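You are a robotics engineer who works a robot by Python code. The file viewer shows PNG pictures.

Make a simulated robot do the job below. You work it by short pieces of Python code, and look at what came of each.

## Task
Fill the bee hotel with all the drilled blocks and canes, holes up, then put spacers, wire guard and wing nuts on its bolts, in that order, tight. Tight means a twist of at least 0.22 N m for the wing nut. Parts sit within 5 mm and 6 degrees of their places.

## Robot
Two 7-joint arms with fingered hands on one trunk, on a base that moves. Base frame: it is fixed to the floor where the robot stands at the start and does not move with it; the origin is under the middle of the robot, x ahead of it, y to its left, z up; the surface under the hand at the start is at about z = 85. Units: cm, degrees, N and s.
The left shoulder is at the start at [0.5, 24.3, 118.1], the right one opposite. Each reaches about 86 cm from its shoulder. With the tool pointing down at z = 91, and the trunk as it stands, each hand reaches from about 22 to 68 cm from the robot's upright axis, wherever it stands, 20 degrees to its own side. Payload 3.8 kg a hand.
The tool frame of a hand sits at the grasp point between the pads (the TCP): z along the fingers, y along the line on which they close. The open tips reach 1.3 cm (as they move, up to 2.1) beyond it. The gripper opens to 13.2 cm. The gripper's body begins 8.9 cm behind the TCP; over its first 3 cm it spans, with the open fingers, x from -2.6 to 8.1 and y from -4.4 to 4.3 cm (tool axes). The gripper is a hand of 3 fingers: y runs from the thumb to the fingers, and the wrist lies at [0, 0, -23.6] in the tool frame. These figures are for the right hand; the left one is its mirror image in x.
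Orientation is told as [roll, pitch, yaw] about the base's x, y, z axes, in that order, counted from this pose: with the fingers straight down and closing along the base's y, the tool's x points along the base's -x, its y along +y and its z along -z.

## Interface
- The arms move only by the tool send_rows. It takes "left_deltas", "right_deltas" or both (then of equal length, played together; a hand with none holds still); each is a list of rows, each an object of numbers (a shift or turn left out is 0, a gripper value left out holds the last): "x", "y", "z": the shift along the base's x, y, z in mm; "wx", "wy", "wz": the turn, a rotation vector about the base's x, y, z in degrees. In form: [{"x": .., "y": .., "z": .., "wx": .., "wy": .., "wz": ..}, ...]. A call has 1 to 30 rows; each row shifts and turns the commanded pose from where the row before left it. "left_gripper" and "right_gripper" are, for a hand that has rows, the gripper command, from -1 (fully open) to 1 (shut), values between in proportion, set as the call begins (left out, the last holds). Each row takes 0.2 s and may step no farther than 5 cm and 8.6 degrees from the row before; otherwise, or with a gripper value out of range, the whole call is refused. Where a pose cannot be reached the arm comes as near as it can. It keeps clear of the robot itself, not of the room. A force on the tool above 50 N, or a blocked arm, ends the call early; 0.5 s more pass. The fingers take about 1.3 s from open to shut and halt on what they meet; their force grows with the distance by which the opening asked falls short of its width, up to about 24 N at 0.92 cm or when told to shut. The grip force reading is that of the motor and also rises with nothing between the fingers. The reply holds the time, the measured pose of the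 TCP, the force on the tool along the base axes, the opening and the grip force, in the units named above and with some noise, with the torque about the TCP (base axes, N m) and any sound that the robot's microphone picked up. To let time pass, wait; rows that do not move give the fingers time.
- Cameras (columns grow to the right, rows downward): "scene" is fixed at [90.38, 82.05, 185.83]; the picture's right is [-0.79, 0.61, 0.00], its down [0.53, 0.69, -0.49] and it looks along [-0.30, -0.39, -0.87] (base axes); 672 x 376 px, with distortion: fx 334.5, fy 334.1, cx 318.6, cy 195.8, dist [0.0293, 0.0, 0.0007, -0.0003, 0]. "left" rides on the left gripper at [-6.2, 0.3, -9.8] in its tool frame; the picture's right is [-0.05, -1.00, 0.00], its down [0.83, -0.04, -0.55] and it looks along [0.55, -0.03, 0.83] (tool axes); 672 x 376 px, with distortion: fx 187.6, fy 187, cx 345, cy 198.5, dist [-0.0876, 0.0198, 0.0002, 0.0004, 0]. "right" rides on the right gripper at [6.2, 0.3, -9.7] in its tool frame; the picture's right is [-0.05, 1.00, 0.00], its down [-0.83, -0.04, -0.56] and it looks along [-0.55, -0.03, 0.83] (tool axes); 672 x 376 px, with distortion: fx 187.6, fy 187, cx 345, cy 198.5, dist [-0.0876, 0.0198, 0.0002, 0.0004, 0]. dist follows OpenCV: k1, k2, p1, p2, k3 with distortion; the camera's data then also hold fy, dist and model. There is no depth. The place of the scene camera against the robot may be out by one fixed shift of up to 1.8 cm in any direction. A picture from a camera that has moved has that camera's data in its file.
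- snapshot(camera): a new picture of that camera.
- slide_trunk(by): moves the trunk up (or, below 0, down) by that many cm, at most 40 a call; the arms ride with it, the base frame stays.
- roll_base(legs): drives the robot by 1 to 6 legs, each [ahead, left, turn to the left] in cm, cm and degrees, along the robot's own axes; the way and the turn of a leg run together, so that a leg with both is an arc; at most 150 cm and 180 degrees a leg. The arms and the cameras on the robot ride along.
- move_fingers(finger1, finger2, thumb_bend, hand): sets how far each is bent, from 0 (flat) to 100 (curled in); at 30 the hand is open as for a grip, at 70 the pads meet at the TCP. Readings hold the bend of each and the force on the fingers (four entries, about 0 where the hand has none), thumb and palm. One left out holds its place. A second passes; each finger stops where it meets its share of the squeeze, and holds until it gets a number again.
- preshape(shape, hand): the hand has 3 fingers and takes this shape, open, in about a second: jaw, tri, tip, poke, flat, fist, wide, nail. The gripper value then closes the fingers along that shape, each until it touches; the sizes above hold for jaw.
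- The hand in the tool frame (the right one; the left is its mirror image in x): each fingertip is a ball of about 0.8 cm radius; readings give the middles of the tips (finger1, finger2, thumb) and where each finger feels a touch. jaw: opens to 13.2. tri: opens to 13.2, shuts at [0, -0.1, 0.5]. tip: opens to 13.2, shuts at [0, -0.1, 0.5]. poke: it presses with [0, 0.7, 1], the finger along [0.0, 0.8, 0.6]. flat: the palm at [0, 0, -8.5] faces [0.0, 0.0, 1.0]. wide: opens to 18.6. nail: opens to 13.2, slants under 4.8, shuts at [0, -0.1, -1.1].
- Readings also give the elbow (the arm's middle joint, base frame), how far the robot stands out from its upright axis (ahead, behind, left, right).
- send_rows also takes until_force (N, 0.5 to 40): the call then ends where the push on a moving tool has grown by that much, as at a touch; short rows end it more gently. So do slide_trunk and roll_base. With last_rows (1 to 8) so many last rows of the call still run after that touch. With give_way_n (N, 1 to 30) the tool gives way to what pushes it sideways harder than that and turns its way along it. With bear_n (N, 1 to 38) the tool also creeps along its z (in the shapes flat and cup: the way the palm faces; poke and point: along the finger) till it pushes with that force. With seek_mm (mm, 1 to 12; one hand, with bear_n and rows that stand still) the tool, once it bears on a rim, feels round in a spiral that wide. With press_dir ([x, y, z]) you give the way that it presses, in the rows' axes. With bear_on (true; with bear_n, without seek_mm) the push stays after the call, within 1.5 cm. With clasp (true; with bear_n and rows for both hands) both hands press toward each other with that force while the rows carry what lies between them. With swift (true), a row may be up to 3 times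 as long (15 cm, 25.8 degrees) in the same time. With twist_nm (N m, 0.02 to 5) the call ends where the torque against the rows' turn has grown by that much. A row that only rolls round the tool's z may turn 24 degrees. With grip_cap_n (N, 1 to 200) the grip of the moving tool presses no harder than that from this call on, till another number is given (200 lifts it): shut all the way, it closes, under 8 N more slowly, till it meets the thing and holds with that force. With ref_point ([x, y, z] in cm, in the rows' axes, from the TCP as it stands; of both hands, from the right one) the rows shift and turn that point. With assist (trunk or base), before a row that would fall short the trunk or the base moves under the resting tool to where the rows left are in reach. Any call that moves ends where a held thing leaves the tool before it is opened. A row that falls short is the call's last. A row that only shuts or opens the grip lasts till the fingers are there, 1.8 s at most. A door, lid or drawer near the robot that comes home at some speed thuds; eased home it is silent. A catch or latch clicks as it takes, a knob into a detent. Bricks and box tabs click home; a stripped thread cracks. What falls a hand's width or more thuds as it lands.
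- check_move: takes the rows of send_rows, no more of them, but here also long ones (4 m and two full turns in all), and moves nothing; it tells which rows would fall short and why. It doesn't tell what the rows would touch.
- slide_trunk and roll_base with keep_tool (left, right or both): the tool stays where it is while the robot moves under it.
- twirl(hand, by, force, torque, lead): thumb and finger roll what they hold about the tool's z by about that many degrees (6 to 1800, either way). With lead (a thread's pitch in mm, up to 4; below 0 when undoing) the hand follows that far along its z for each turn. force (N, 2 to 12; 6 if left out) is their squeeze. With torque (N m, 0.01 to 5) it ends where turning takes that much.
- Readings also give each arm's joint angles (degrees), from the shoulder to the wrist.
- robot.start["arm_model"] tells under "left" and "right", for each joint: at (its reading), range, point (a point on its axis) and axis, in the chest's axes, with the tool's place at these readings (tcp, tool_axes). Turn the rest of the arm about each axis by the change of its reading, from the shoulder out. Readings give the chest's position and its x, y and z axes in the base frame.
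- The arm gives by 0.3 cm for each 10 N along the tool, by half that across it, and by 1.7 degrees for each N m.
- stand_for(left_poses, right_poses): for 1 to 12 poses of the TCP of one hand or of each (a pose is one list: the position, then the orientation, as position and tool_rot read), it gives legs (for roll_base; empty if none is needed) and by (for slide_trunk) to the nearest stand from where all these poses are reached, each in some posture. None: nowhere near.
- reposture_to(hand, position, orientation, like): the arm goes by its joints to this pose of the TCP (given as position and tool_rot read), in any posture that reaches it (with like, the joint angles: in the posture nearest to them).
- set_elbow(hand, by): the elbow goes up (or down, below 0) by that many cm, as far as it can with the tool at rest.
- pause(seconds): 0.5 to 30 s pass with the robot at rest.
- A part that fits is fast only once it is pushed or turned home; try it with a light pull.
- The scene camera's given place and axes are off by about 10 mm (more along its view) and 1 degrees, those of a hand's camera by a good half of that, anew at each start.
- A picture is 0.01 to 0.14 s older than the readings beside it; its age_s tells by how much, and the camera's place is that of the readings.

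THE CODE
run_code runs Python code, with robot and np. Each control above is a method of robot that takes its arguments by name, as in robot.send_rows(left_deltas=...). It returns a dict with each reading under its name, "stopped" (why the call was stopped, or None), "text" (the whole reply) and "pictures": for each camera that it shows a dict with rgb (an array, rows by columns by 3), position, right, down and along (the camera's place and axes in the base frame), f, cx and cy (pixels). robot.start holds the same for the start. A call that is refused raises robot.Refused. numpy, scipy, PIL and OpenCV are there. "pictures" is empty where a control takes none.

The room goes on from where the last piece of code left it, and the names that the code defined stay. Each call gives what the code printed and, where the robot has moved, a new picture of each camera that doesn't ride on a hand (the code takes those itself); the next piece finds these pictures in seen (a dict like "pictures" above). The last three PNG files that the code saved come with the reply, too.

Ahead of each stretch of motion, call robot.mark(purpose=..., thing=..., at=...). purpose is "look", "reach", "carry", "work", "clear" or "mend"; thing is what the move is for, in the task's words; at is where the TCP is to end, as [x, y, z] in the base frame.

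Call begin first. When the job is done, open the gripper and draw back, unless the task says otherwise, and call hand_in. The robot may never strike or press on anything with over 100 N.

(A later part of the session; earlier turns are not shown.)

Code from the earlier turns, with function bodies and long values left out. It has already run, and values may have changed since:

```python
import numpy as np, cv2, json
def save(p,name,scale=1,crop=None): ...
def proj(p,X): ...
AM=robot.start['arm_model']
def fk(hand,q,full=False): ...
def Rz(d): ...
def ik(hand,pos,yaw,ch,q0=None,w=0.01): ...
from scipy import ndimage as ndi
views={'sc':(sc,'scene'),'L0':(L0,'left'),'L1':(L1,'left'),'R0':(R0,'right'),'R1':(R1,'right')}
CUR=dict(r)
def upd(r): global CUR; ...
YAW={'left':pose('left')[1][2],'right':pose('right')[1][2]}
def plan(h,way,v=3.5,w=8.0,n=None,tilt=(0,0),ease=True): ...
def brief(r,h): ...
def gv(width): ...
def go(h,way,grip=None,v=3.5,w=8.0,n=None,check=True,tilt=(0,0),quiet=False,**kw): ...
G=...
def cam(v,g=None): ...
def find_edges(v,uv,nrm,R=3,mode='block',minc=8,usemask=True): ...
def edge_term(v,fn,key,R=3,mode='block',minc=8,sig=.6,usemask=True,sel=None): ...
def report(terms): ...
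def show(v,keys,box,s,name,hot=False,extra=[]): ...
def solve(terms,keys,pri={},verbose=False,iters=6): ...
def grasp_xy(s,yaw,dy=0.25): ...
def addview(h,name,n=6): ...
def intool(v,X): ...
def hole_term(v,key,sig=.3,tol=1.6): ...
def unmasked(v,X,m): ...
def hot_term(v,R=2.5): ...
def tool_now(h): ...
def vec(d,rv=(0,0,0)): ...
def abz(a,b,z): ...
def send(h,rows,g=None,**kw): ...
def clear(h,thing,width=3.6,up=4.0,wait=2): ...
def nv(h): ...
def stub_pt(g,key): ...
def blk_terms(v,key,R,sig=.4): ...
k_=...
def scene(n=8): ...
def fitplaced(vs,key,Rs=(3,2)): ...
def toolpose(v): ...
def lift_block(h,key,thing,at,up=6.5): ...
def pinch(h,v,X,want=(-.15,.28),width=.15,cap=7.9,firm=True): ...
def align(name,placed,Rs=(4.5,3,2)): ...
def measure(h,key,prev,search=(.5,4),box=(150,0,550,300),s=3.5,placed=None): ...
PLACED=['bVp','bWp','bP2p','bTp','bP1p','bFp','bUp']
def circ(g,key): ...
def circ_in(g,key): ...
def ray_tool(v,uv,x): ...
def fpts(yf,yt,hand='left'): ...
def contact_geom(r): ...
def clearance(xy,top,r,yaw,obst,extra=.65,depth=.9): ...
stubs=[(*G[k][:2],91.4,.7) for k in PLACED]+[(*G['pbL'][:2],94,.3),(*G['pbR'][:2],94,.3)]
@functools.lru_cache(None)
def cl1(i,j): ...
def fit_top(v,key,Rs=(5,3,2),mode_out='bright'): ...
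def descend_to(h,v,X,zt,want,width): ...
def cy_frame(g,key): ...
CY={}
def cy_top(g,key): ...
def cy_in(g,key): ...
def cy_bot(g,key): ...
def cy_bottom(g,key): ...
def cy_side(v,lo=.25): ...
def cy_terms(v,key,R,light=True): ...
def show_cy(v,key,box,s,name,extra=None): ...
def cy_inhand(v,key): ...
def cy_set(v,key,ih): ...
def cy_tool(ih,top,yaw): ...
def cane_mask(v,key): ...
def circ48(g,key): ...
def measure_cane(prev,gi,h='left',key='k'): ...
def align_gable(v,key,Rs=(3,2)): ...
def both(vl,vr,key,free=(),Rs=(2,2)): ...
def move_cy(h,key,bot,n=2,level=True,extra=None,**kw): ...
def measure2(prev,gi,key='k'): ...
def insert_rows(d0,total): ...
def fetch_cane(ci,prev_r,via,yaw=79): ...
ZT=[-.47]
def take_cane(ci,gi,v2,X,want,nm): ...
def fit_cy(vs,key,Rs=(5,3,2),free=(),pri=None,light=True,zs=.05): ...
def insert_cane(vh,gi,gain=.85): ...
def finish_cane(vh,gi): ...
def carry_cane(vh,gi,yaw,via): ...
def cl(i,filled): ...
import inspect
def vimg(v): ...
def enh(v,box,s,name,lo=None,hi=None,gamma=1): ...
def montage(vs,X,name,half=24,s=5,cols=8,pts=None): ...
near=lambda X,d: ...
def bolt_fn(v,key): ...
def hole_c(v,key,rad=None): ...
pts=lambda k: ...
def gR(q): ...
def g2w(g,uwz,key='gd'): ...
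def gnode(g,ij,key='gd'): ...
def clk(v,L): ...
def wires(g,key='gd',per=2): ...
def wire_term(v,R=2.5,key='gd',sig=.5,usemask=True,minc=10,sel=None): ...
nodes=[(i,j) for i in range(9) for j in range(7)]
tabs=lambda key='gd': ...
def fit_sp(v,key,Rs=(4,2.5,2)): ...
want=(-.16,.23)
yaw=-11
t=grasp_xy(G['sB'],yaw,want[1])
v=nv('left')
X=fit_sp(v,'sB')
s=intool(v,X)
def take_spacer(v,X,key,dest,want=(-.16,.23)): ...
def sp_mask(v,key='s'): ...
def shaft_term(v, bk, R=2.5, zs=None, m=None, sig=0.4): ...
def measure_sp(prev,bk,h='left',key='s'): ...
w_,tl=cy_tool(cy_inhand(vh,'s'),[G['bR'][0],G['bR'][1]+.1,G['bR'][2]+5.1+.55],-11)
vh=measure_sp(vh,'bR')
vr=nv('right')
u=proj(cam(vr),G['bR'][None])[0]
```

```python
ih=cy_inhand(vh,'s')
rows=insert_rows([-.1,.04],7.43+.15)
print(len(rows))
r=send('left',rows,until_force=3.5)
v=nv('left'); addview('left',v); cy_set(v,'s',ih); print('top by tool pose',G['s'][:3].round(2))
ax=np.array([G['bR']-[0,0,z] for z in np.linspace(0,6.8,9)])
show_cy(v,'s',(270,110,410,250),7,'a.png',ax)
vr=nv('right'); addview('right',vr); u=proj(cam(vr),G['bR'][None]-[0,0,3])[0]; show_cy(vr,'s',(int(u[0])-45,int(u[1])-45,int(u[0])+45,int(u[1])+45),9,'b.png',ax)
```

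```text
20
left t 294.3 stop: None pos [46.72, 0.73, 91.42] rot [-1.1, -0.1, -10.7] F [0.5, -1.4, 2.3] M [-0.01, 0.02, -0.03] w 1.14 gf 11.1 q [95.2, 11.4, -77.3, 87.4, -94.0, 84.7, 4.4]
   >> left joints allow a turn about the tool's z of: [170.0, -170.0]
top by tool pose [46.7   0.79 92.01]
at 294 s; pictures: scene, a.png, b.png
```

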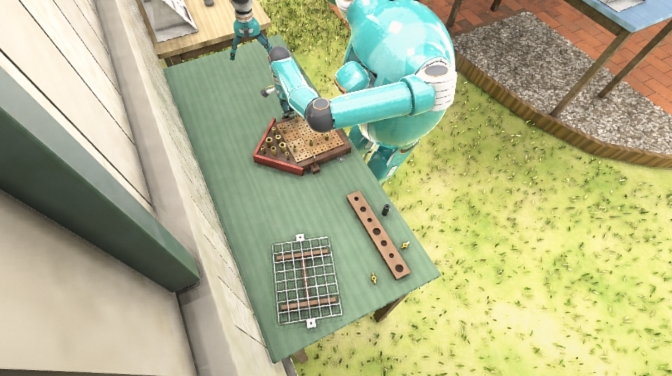

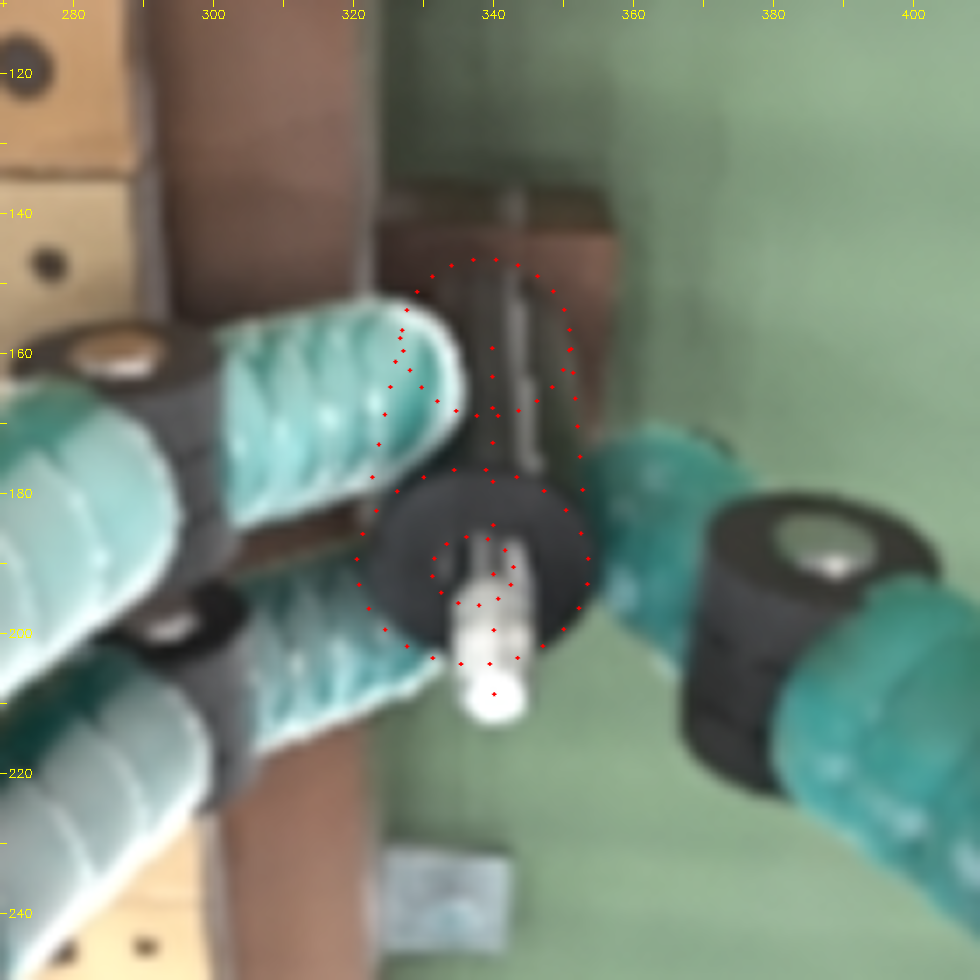

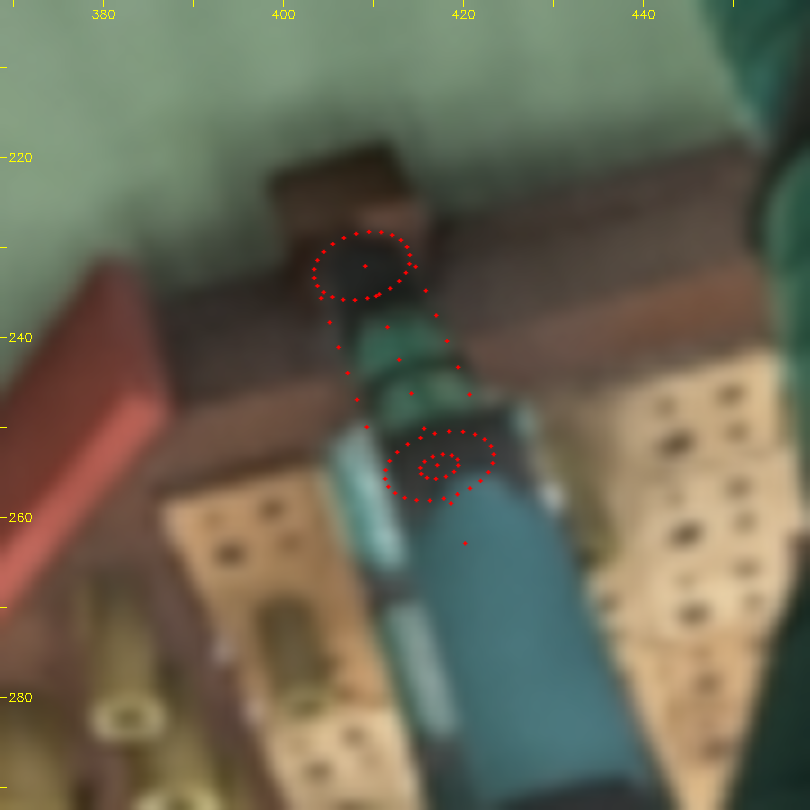

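```python
r=clear('left','spacer',width=3.5,up=4.6)
vq=nv('left'); addview('left',vq); print(vq); show(vq,[],(270,90,410,230),6,'b.png',False,ax)
t=grasp_xy(G['sA'],-11,.23)
robot.mark(purpose='reach',thing='spacer',at=[t[0],t[1],89.65])
way=[[48.5,10,98,-11],[51,30,98,-11],[46,50,96,-11],[t[0],t[1],93.6,-11]]
go('left',way,grip=gv(4.4))
v=nv('left'); addview('left',v); G['sA'][3:]=G['sB'][3:]; G['sA'][2]=90.1; X=fit_sp(v,'sA'); s=intool(v,X); print(v,'hover',s.round(2),(X-G['sA'][:3]).round(2))
show(v,[],(172,0,522,300),3,'a.png',False,np.vstack([circ(G,'sAx')[0],circ_in(G,'sAx')[0][::3]]))
```

```text
left t 296.6 stop: None pos [46.71, 0.84, 95.96] rot [-1.1, -0.1, -10.7] F [0.5, 0.4, 0.0] M [0.01, -0.03, -0.04] w 3.56 gf 0.2 q [99.0, 13.0, -73.7, 88.3, -90.2, 88.1, 4.7]
   >> left joints allow a turn about the tool's z of: [170.0, -160.0]
L107
left t 300.8 stop: None pos [42.94, 54.17, 93.47] rot [-0.1, 0.1, -11.4] F [-0.5, 0.0, 0.2] M [0.01, 0.0, -0.01] w 4.47 gf 0.0 q [12.7, 129.9, -31.4, 143.4, -80.1, 45.3, -51.1]
   >> left joints allow a turn about the tool's z of: [120.0, -230.0]
L108/sAx/e n48 0.13
L108 hover [0.03 0.33 3.39] [-0.16 -0.02  0.  ]
at 301 s; pictures: scene, b.png, a.png
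```

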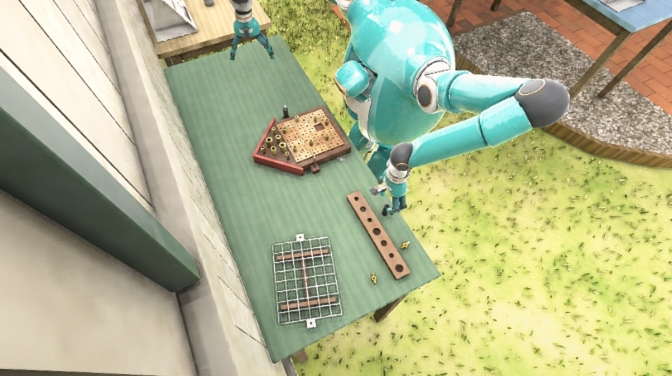

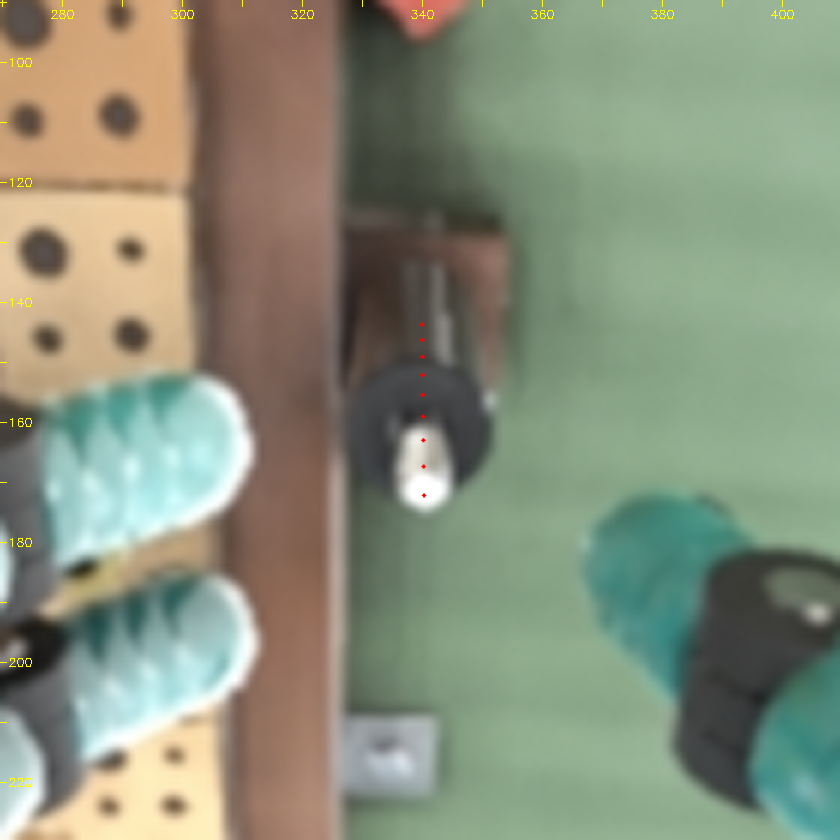

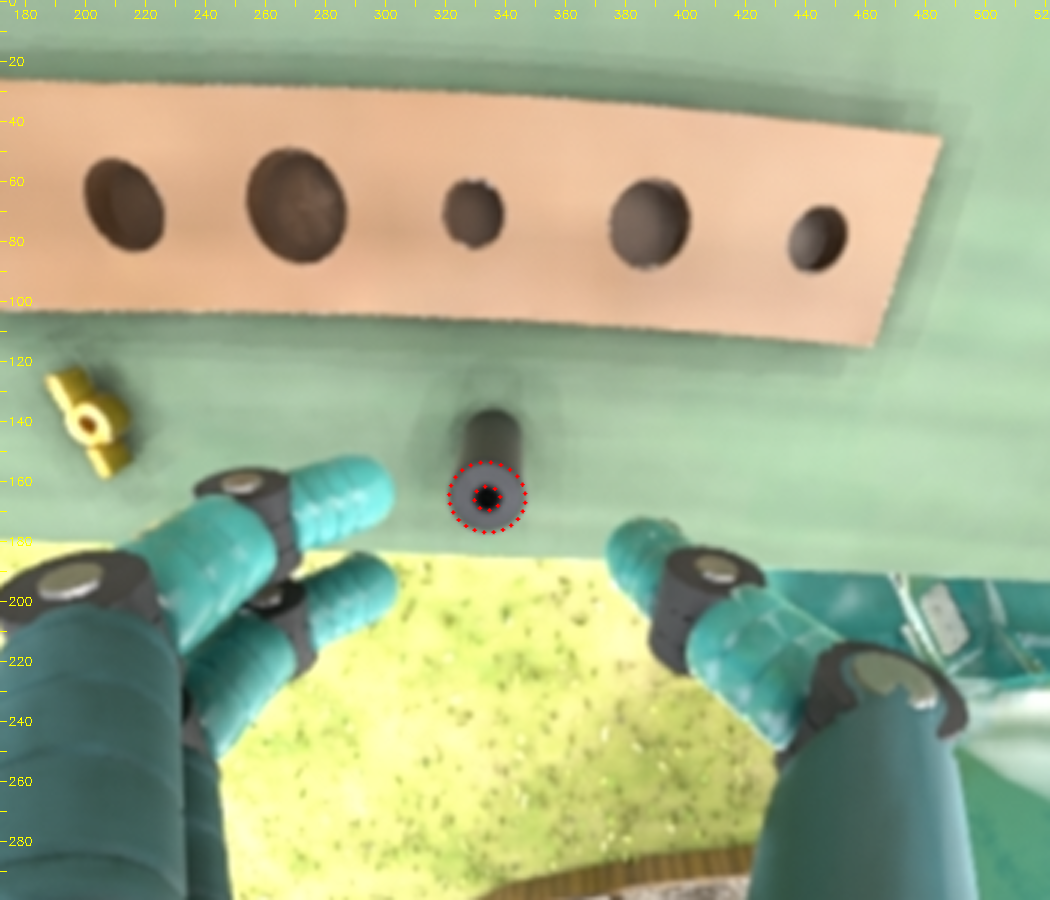

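```python
c=robot.check_move(left_deltas=[vec([0,0,-2])]*2+[vec([0,0,2])]*4); print(c['text'][:200])
if 'every row is in reach' in c['text']:
    vh=take_spacer(v,X,'sA',G['bL'],want=(-.13,.12))
```

```text
every row is in reach
left fingertips at the last pose, as now bent (base frame): [[44.8, 56.9, 97.1], [42.5, 57.4, 97.1], [42.4, 51.2, 97.2]]
left t 302.0 stop: None pos [42.96, 54.53, 89.71] rot [-0.2, -0.1, -11.1] F [0.3, -0.1, 0.3] M [0.03, -0.04, -0.02] w 3.62 gf 0.1 q [5.4, 122.0, -28.9, 142.2, -91.6, 46.7, -44.3]
   >> left joints allow a turn about the tool's z of: [120.0, -210.0]
L109/sAx/e n48 0.11
at grip [-0.06  0.01 -0.39]
left t 303.8 stop: None pos [42.8, 54.34, 89.7] rot [-0.2, 0.0, -11.1] F [-0.6, -0.2, -0.2] M [0.0, 0.0, 0.03] w 1.03 gf 6.1 q [5.4, 122.1, -28.9, 142.5, -91.8, 46.6, -43.9]
   >> left joints allow a turn about the tool's z of: [120.0, -210.0]
[[-1.16, 1.21, 0.5], [1.26, 1.36, 0.51], [0.03, -1.5, 0.42]] [3.7, 2.9, 0.0, 0.0, 6.2, 0.0]
left t 305.7 stop: None pos [42.83, 54.39, 97.75] rot [-0.2, -0.1, -11.1] F [-0.2, 0.0, 0.7] M [0.02, -0.01, 0.03] w 0.95 gf 10.7 q [16.0, 143.5, -32.8, 143.7, -61.4, 40.5, -66.2]
   >> left joints allow a turn about the tool's z of: [110.0, -240.0]
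[[-1.14, 1.12, 0.53], [1.26, 1.36, 0.51], [-0.03, -1.38, 0.37]] [5.6, 5.9, 0.0, 0.0, 10.0, 0.0]
s [42.82 54.58 98.07 -0.69  0.65] +- [0.02 0.01 0.04 0.15 0.2 ]
L110/top/e n24 0.34; L110/in/e n24 0.11; L110/bot/e n21 0.13; L110/side/e n20 0.56
L110 in hand [-0.    0.12 -0.38]
at 306 s; pictures: scene, b.png
```

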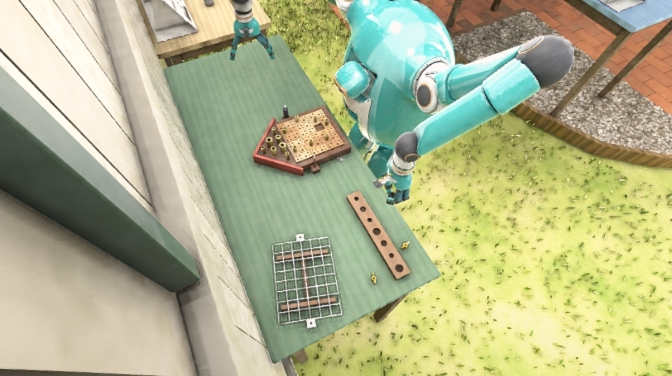

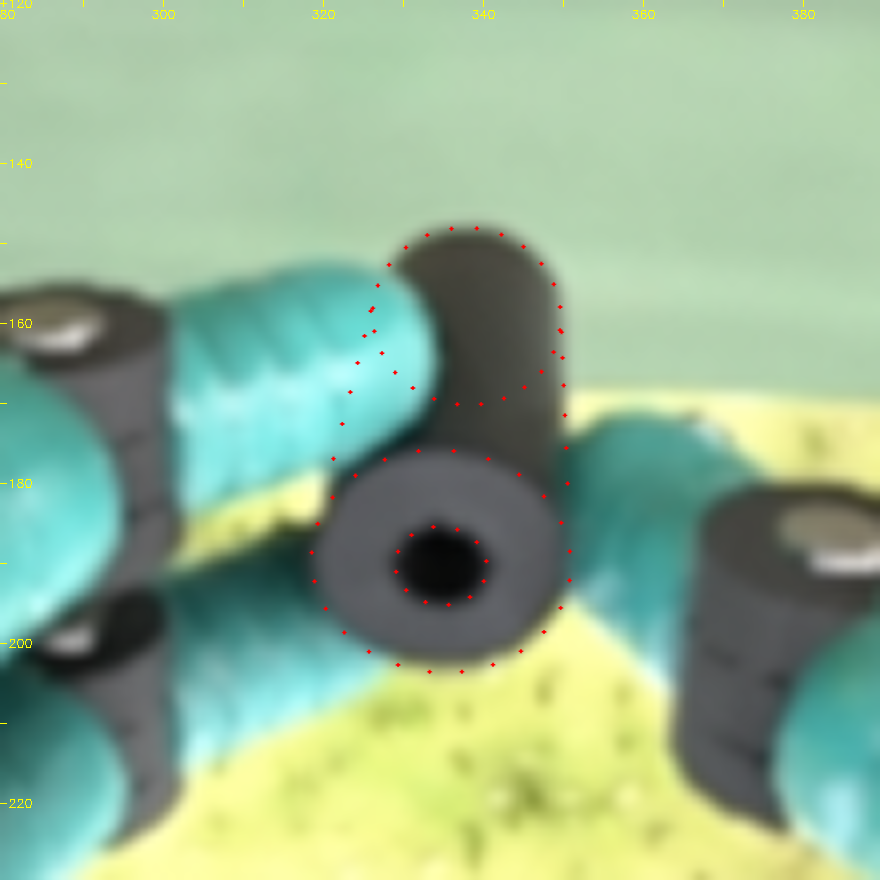

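```python
ih0=cy_inhand(vh,'s')
w_,tl=cy_tool(ih0,[G['bL'][0],G['bL'][1]+.1,G['bL'][2]+5.1+.55],-11); print(np.round(w_,2),np.round(tl,1))
go('left',[[49,48,100,-11],[52,33,101,-11],[w_[0],w_[1]+1.2,w_[2]+1.3,-11],w_],tilt=tl)
vh=measure_sp(vh,'bL')
k_=G['s'].copy(); cy_set(vh,'s',ih0); print('by first in-hand fit',(cy_bottom(G,'s')-G['bL']).round(2),G['s'][3:].round(1)); G['s']=k_
```

```text
[ 51.51  26.18  99.09 -11.  ] [ 0.7 -0.4]
NOT MOVED: left hand would fall short: row 8, 9, 10 (row 8: joint 1, 2 at its end (1 is at the shoulder); short by 1.5 cm and 0.0 degrees; another posture of the arm reaches the last pose; with assist the robot looks for a place from which the rows are in reach)
left fingertips at the last pose, as now bent (base frame): [[52.9, 27.0, 98.6], [50.6, 27.7, 98.6], [51.3, 24.8, 98.7]]
Traceback (most recent call last):
  File "code119", line 3, in <module>
    go('left',[[49,48,100,-11],[52,33,101,-11],[w_[0],w_[1]+1.2,w_[2]+1.3,-11],w_],tilt=tl)
    ~~^^^^^^^^^^^^^^^^^^^^^^^^^^^^^^^^^^^^^^^^^^^^^^^^^^^^^^^^^^^^^^^^^^^^^^^^^^^^^^^^^^^^^
  File "code14", line 37, in go
    print('NOT MOVED:',c['text'][:500]); raise RuntimeError('reach')
                                         ^^^^^^^^^^^^^^^^^^^^^^^^^^^
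RuntimeError: reach
at 306 s; pictures: scene
```

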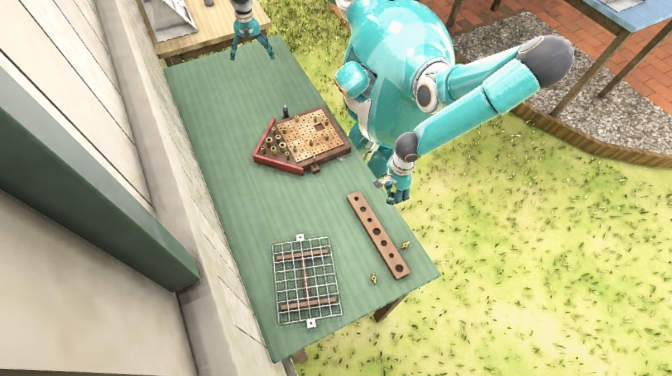

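```python
cands=[[[51,52,97,-11],[56,42,98,-11],[53,30,100.3,-11],w_],
[[52,53,96,-11],[58,42,96,-11],[55,31,100,-11],w_],
[[54,54,97,-11],[60,42,98,-11],[55,30,100.3,-11],w_],
[[50,50,95.5,-11],[54,40,96,-11],[53,30,100.3,-11],w_]]
for w in cands:
    rows=plan('left',w,tilt=tl); c=robot.check_move(left_deltas=rows); print(len(rows),c['text'][:220])
```

```text
11 left hand would fall short: row 9, 10, 11 (row 9: joint 1, 2 at its end (1 is at the shoulder); short by 2.1 cm and 0.0 degrees; another posture of the arm reaches the last pose; with assist the robot looks for a place f
12 left hand would fall short: row 10, 11, 12 (row 10: joint 1, 2 at its end (1 is at the shoulder); short by 3.8 cm and 0.0 degrees; another posture of the arm reaches the last pose; with assist the robot looks for a place
13 left hand would fall short: row 10, 11, 12, 13 (row 10: joint 1, 2 at its end (1 is at the shoulder); short by 1.1 cm and 0.0 degrees; another posture of the arm reaches the last pose; with assist the robot looks for a p
10 left hand would fall short: row 8, 9, 10 (row 8: joint 1, 2 at its end (1 is at the shoulder); short by 1.7 cm and 0.0 degrees; another posture of the arm reaches the last pose; with assist the robot looks for a place fr
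at 306 s; pictures: scene
```

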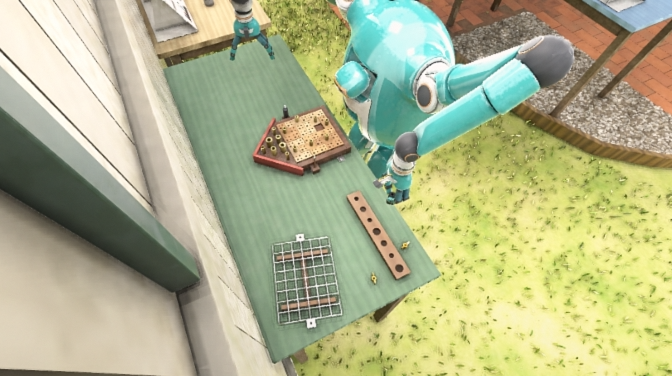

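```python
print(AM['left']['range'])
def chest(): return np.array(CUR['chest position']),np.array(CUR['chest axes']).T
ch=chest(); q0=np.array(CUR['left_joint angles'])
P,T=fk('left',q0); print(ch[0]+ch[1]@P)
def jpath(q0,q1,n=11):
    for u in np.linspace(0,1,n):
        P,T,pts=fk('left',q0+(q1-q0)*u,True); Tw=ch[1]@T
        print(round(u,2),(ch[0]+ch[1]@P).round(1),'tilt %.0f'%np.degrees(np.arccos(-Tw[2,2])),'elbow',(ch[0]+ch[1]@pts[3]).round(0))
for goal in ([52,30,102],[54,40,101],[50,50,99]):
    for like in ([85,40,-70,110,-88,88,0],[60,90,-60,130,-80,70,-50]):
        q1,e=ik('left',goal,-11,ch,np.array(like,float)); print(goal,q1.round(0),round(e,2)); jpath(q0,q1,6)
```

```text
[[-66.0, 170.0], [-23.0, 147.0], [-147.0, 147.0], [2.0, 144.0], [-164.0, 164.0], [-115.0, 115.0], [-172.0, 172.0]]
[42.83118662 54.45536923 97.73818179]
[52, 30, 102] [ 87.  65. -62. 126. -80.  94. -10.] 0.0
code122:8: RuntimeWarning: invalid value encountered in arccos
  print(round(u,2),(ch[0]+ch[1]@P).round(1),'tilt %.0f'%np.degrees(np.arccos(-Tw[2,2])),'elbow',(ch[0]+ch[1]@pts[3]).round(0))
0.0 [42.8 54.5 97.7] tilt nan elbow [ 25.  64. 143.]
0.2 [45.1 51.4 97.4] tilt 8 elbow [ 25.  70. 137.]
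0.4 [47.4 47.  97.1] tilt 13 elbow [ 29.  73. 130.]
0.6 [49.5 41.5 97.7] tilt 14 elbow [ 36.  72. 124.]
0.8 [51.  35.7 99.3] tilt 10 elbow [ 43.  67. 122.]
1.0 [ 52.  30. 102.] tilt nan elbow [ 50.  60. 123.]
[52, 30, 102] [ 88.  66. -64. 126. -80.  92. -10.] 0.0
0.0 [42.8 54.5 97.7] tilt nan elbow [ 25.  64. 143.]
0.2 [45.2 51.4 97.4] tilt 8 elbow [ 25.  70. 137.]
0.4 [47.5 46.9 97.2] tilt 13 elbow [ 29.  73. 130.]
0.6 [49.5 41.4 97.7] tilt 15 elbow [ 36.  72. 125.]
0.8 [51.  35.6 99.3] tilt 10 elbow [ 43.  67. 122.]
1.0 [ 52.  30. 102.] tilt nan elbow [ 49.  60. 124.]
[54, 40, 101] [ 80.  84. -62. 128. -80.  89. -28.] 0.0
0.0 [42.8 54.5 97.7] tilt nan elbow [ 25.  64. 143.]
0.2 [44.9 53.  97.8] tilt 5 elbow [ 24.  69. 138.]
0.4 [47.  50.7 97.7] tilt 8 elbow [ 27.  72. 133.]
0.6 [49.3 47.5 98. ] tilt 9 elbow [ 31.  73. 128.]
0.8 [51.7 43.9 99. ] tilt 7 elbow [ 37.  72. 125.]
1.0 [ 54.  40. 101.] tilt nan elbow [ 43.  68. 125.]
[54, 40, 101] [ 78.  83. -59. 128. -80.  90. -28.] 0.0
0.0 [42.8 54.5 97.7] tilt nan elbow [ 25.  64. 143.]
0.2 [44.8 53.  97.8] tilt 5 elbow [ 24.  69. 138.]
0.4 [47.  50.7 97.7] tilt 8 elbow [ 27.  72. 133.]
0.6 [49.3 47.6 98. ] tilt 9 elbow [ 31.  73. 128.]
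0.8 [51.7 43.9 99. ] tilt 6 elbow [ 37.  72. 125.]
1.0 [ 54.  40. 101.] tilt nan elbow [ 43.  68. 124.]
[50, 50, 99] [ 79. 107. -73. 135. -79.  77. -44.] 0.0
0.0 [42.8 54.5 97.7] tilt nan elbow [ 25.  64. 143.]
0.2 [43.9 54.5 98.1] tilt 3 elbow [ 23.  68. 140.]
0.4 [45.1 53.9 98.1] tilt 5 elbow [ 23.  71. 136.]
0.6 [46.5 52.8 98. ] tilt 5 elbow [ 25.  73. 133.]
0.8 [48.1 51.4 98.2] tilt 4 elbow [ 28.  73. 130.]
1.0 [50. 50. 99.] tilt nan elbow [ 32.  73. 129.]
[50, 50, 99] [ 64. 107. -56. 135. -78.  78. -44.] 0.0
0.0 [42.8 54.5 97.7] tilt nan elbow [ 25.  64. 143.]
0.2 [43.9 54.2 98. ] tilt 2 elbow [ 24.  68. 140.]
0.4 [45.1 53.6 98.1] tilt 3 elbow [ 24.  70. 137.]
0.6 [46.5 52.7 98.1] tilt 4 elbow [ 26.  72. 133.]
0.8 [48.1 51.4 98.4] tilt 3 elbow [ 28.  73. 130.]
1.0 [50. 50. 99.] tilt nan elbow [ 32.  73. 128.]
at 306 s; pictures: none, as the robot has not moved
```

```python
goal=[51.6,28.5,101.2]; q1,e=ik('left',goal,-11,ch,np.array([87,65,-62,126,-80,94,-10.]))
r=upd(robot.reposture_to(hand='left',position=goal,orientation=[0,0,-11],like=[float(x) for x in q1])); brief(r,'left'); YAW['left']=-11
go('left',[w_],tilt=tl,v=1.2)
vh=measure_sp(vh,'bL')
k_=G['s'].copy(); cy_set(vh,'s',ih0); print('by first in-hand fit',(cy_bottom(G,'s')-G['bL']).round(2),G['s'][3:].round(1)); G['s']=k_
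```

```text
left t 309.3 stop: None pos [51.6, 28.53, 101.25] rot [0.0, -0.1, -10.8] F [0.0, -0.5, -1.0] M [-0.01, 0.01, 0.0] w 0.94 gf 11.1 q [86.0, 61.8, -61.7, 125.7, -81.9, 94.3, -7.5]
left t 310.3 stop: None pos [51.5, 26.16, 99.07] rot [0.4, -0.1, -11.2] F [-0.2, -0.3, -0.2] M [0.02, 0.02, -0.03] w 0.94 gf 11.5 q [85.5, 56.5, -64.3, 124.2, -86.0, 93.5, -5.0]
   >> left joints allow a turn about the tool's z of: [160.0, -180.0]
s [51.54 26.38 99.26  0.09  0.14] +- [0.02 0.01 0.04 0.17 0.22]
L111/top/e n24 0.53; L111/in/e n24 0.07; L111/bot/e n20 0.45; L111/side/e n17 0.35
vL111 [ 0.11 -0.05  0.    0.02  0.11 -0.04] +- [0.07 0.07 0.06 0.03 0.04 0.03]
L111/hot/e n84 0.86; L111/bVp/p n8 0.05; L111/bWp/p n30 0.27; L111/bP2p/p n8 0.37; L111/bTp/p n34 0.21; L111/bP1p/p n30 0.42; L111/bFp/p n28 0.27; L111/bUp/p n34 0.12
shaft resid px [ 0.9  1.   1.   1.   1.   1.  -0.6 -0.8 -0.9]
L111 in hand [ 0.01  0.14 -0.37] | bottom - tip [-0.11  0.16  0.44] tilt [0.1 0.3]
by first in-hand fit [-0.1   0.13  0.45] [-0.2  0.3]
at 310 s; pictures: scene, a.png
```

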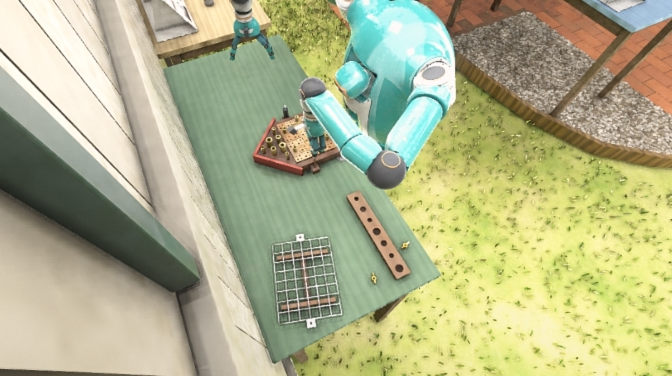

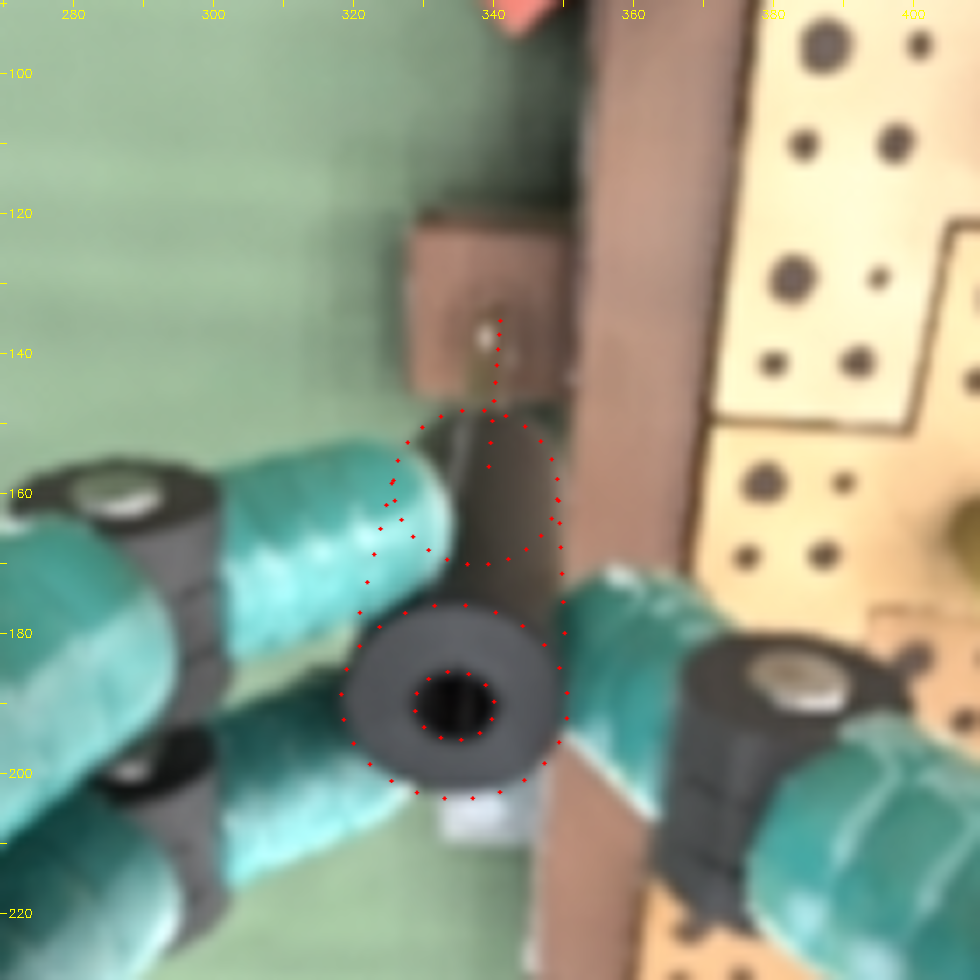

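```python
ih=cy_inhand(vh,'s')
r=send('left',insert_rows([.09,-.11],7.25+.1),until_force=3.5)
v=nv('left'); addview('left',v); cy_set(v,'s',ih); print('top by tool pose',G['s'][:3].round(2))
ax=np.array([G['bL']-[0,0,z] for z in np.linspace(0,6.8,9)])
show_cy(v,'s',(270,110,410,250),7,'a.png',ax)
```

```text
left t 314.5 stop: None pos [51.63, 26.05, 91.74] rot [0.4, -0.1, -11.3] F [0.5, -1.0, 1.0] M [0.04, 0.02, 0.02] w 0.89 gf 10.9 q [78.2, 54.0, -69.8, 123.6, -96.8, 88.8, -5.4]
   >> left joints allow a turn about the tool's z of: [160.0, -180.0]
top by tool pose [51.57 26.2  91.94]
at 314 s; pictures: scene, a.png
```

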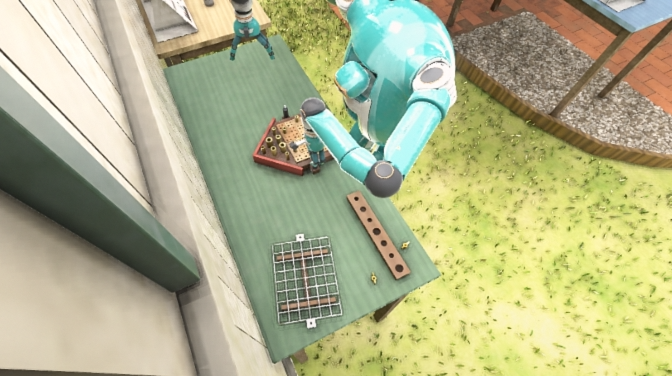

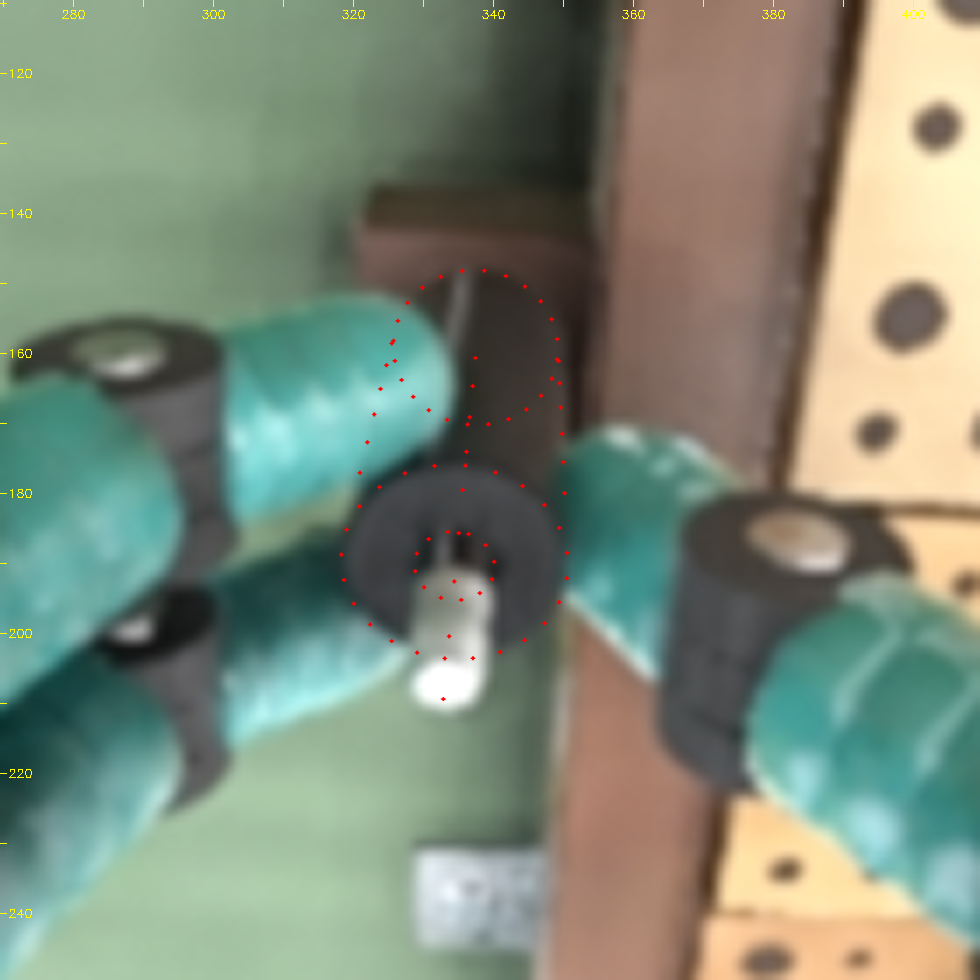

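```python
r=clear('left','spacer',width=3.5,up=4.6)
vq=nv('left'); addview('left',vq); print(vq); save(views[vq][0],'a.png',2)
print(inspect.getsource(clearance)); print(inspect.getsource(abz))
for k in PLACED:
    print(k,G[k].round(2))
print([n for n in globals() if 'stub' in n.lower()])
print(robot.stand_for(left_poses=[[77.6,56.9,87.3,0,0,-28],[77.6,56.9,97,0,0,-28],[49.1,13.4,92.5,0,0,-11],[46.7,.6,95,0,0,-11],[45.8,67.2,86.5,0,0,-11],[60.8,69.3,86.5,0,0,-11]]))
```

```text
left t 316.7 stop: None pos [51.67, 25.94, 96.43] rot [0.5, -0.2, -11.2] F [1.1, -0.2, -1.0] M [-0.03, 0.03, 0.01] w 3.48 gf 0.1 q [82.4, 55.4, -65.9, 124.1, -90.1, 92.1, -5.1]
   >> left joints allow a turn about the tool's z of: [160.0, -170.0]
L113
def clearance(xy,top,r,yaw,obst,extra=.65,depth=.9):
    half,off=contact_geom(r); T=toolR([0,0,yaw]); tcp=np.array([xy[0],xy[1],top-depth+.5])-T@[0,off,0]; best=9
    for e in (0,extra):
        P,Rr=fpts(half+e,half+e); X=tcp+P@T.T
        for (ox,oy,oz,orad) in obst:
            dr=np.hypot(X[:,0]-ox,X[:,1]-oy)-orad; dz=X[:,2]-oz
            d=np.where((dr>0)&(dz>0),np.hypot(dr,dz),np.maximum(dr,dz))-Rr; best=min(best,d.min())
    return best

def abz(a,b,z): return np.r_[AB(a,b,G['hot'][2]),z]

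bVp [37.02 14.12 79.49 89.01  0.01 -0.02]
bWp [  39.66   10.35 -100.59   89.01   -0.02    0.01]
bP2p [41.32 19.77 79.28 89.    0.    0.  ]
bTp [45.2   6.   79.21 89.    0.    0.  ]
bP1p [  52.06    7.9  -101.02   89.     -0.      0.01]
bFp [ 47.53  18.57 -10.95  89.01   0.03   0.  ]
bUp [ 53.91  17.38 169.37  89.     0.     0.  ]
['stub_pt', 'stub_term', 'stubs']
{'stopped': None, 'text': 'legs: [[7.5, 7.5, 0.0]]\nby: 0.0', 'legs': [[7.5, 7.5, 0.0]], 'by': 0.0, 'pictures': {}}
at 317 s; pictures: scene, a.png
```

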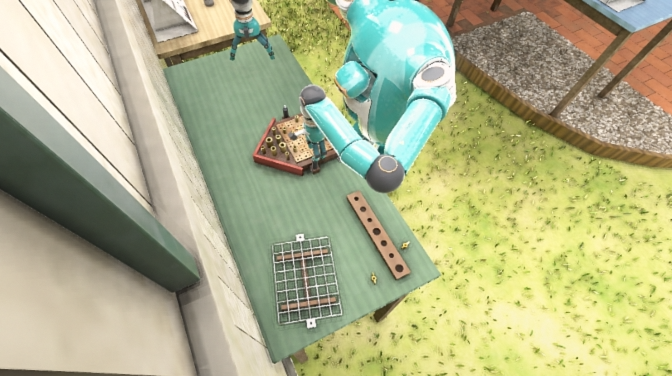

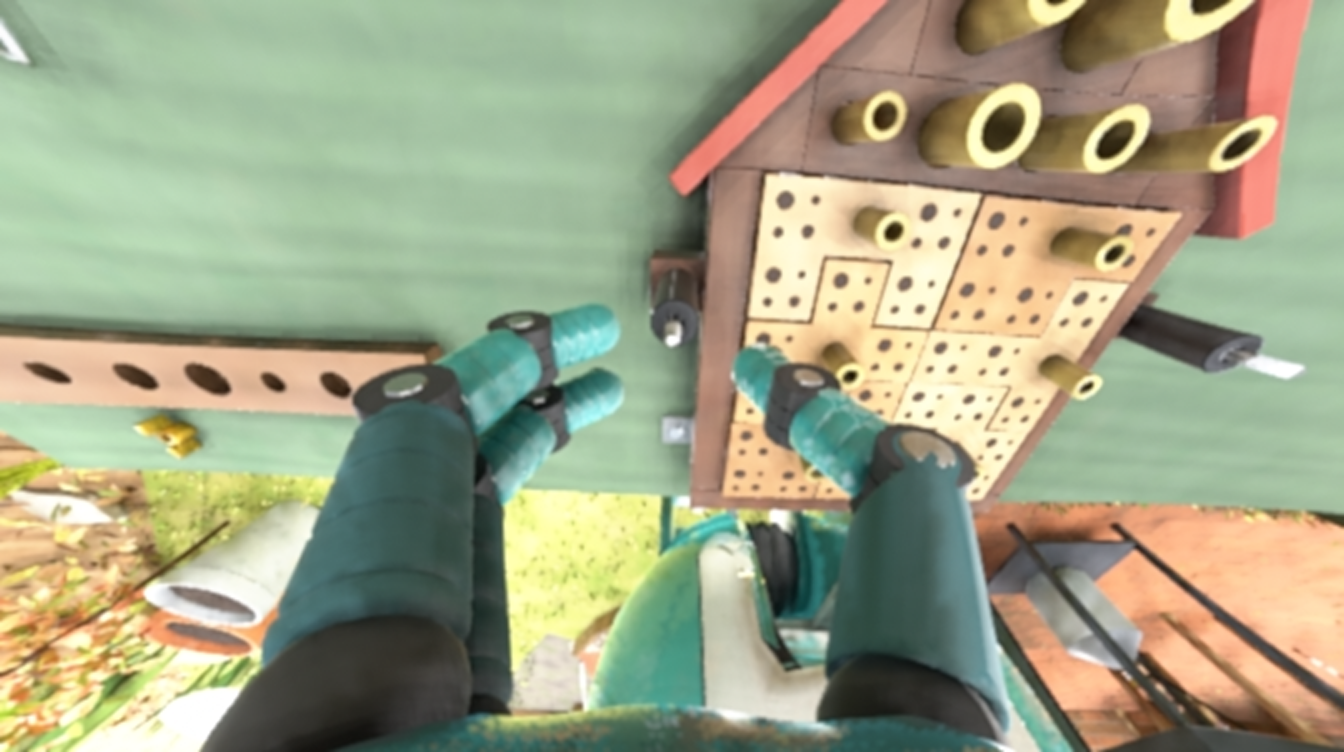

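```python
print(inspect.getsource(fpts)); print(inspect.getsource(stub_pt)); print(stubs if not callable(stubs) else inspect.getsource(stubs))
mid=(G['bL']+G['bR'])/2; hd=np.degrees(np.arctan2(*(G['bL']-G['bR'])[[1,0]])); print(mid,hd)
Rg=Rz(hd)
for k in PLACED:
    X=stub_pt(G,k) if True else None
    print(k,((np.atleast_2d(X)[0]-mid)@Rg).round(2))
for yw in (-37,-28,-19):
  for dz in (0,):
    rows=plan('left',[[66,42,97,-20],[77.6,56.9,92,yw],[77.6,56.9,87.1,yw]]); print(yw,robot.check_move(left_deltas=rows)['text'][:420])
print(CUR['trunk travel left (down, up)'],CUR['stands out'])
```

```text
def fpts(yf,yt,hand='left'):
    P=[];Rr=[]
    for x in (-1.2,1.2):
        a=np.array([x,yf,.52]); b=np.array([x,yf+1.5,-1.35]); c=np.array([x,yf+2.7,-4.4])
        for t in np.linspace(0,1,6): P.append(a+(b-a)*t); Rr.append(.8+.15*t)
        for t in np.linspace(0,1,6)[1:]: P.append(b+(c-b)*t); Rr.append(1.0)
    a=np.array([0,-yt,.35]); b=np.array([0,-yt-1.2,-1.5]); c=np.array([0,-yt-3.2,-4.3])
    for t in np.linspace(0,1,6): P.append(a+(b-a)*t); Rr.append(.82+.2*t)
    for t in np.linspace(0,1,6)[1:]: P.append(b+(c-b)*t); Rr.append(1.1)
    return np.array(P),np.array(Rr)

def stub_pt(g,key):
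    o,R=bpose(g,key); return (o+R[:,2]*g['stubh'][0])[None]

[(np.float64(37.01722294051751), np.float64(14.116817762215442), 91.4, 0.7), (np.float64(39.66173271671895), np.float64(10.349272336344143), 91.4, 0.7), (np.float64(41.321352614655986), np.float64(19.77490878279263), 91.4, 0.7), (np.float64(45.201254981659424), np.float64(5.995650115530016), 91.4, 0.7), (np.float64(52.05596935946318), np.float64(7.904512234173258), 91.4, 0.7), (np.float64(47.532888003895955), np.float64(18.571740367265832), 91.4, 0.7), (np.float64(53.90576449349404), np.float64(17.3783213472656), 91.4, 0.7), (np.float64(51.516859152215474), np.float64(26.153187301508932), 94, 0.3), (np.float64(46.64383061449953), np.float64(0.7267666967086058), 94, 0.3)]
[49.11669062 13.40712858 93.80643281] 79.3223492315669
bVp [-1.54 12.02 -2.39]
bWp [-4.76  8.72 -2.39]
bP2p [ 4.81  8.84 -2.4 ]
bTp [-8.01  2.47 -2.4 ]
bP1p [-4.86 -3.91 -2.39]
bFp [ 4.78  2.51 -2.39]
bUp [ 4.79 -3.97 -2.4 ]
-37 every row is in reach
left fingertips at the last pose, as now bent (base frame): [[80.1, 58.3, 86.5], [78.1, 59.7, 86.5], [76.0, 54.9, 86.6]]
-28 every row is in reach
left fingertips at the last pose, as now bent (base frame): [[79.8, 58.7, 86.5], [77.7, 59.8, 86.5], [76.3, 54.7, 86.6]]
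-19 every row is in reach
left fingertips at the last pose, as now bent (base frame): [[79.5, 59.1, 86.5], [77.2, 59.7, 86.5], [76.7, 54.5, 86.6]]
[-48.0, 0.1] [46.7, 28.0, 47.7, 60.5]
at 317 s; pictures: scene
```

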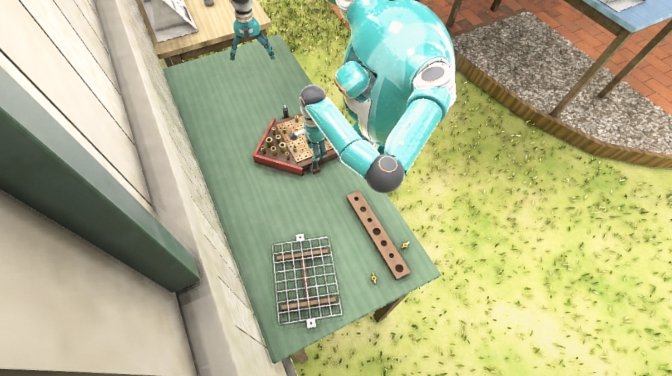

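```python
TH=9.0
def guard_grasp(key='gd'):
    X=g2w(G,[0,-.66,0],key)[0]; return X,G[key][3]+TH-90
X,yw=guard_grasp(); print(X,yw)
q1,e=ik('left',[X[0],X[1],87.2],yw,chest(),np.array([70,90,-70,60,-85,80,-60.])); print(q1.round(0),e)
robot.mark(purpose='reach',thing='wire guard',at=[X[0],X[1],87.2])
go('left',[[58,33,97.5,-13],[72,50,95,-18],[X[0],X[1],90.2,yw]],grip=gv(7.3))
v=nv('left'); addview('left',v); print(v,CUR['left_fingertips'])
def fit_gd(vs,key,Rs=(5,3,2),pri=None,free=()):
    for R in Rs:
        tt=[wire_term(v,R,key) for v in vs]; solve(tt,[key]+list(free),pri or {},verbose=(R==Rs[-1]))
    report(tt); return tt
G['gx']=G['gd'].copy(); tt=fit_gd([v],'gx')
show(v,[],(0,0,672,376),2,'a.png',False,np.vstack([gnode(G,nodes,'gx'),tabs('gx')]))
print('grasp point in tool',intool(v,guard_grasp('gx')[0]).round(2),guard_grasp('gx')[1])
```

```text
[78.1895128  56.54914568 86.8493277 ] -19.059023151456202
[ 73.  62. -72.  51. -86.  79. -96.] 0.00022264240392755406
left t 319.6 stop: None pos [77.92, 56.56, 90.08] rot [0.1, -0.1, -19.0] F [-0.1, -0.2, 0.2] M [0.02, -0.01, -0.01] w 7.23 gf 0.0 q [72.5, 64.3, -65.0, 54.1, -90.2, 83.9, -93.8]
   >> left joints allow a turn about the tool's z of: [70.0, -260.0]
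L114 [[-1.15, 4.4, 0.44], [1.18, 4.41, 0.52], [-0.02, -4.42, 0.41]]
gx [77.59 57.   86.93 61.94 -0.02 -0.12] +- [0.   0.01 0.01 0.03 0.07 0.07]
L114/gx/e n167 0.14
grasp point in tool [-0.27  0.01  3.11] -19.05683296649201
at 320 s; pictures: scene, a.png
```

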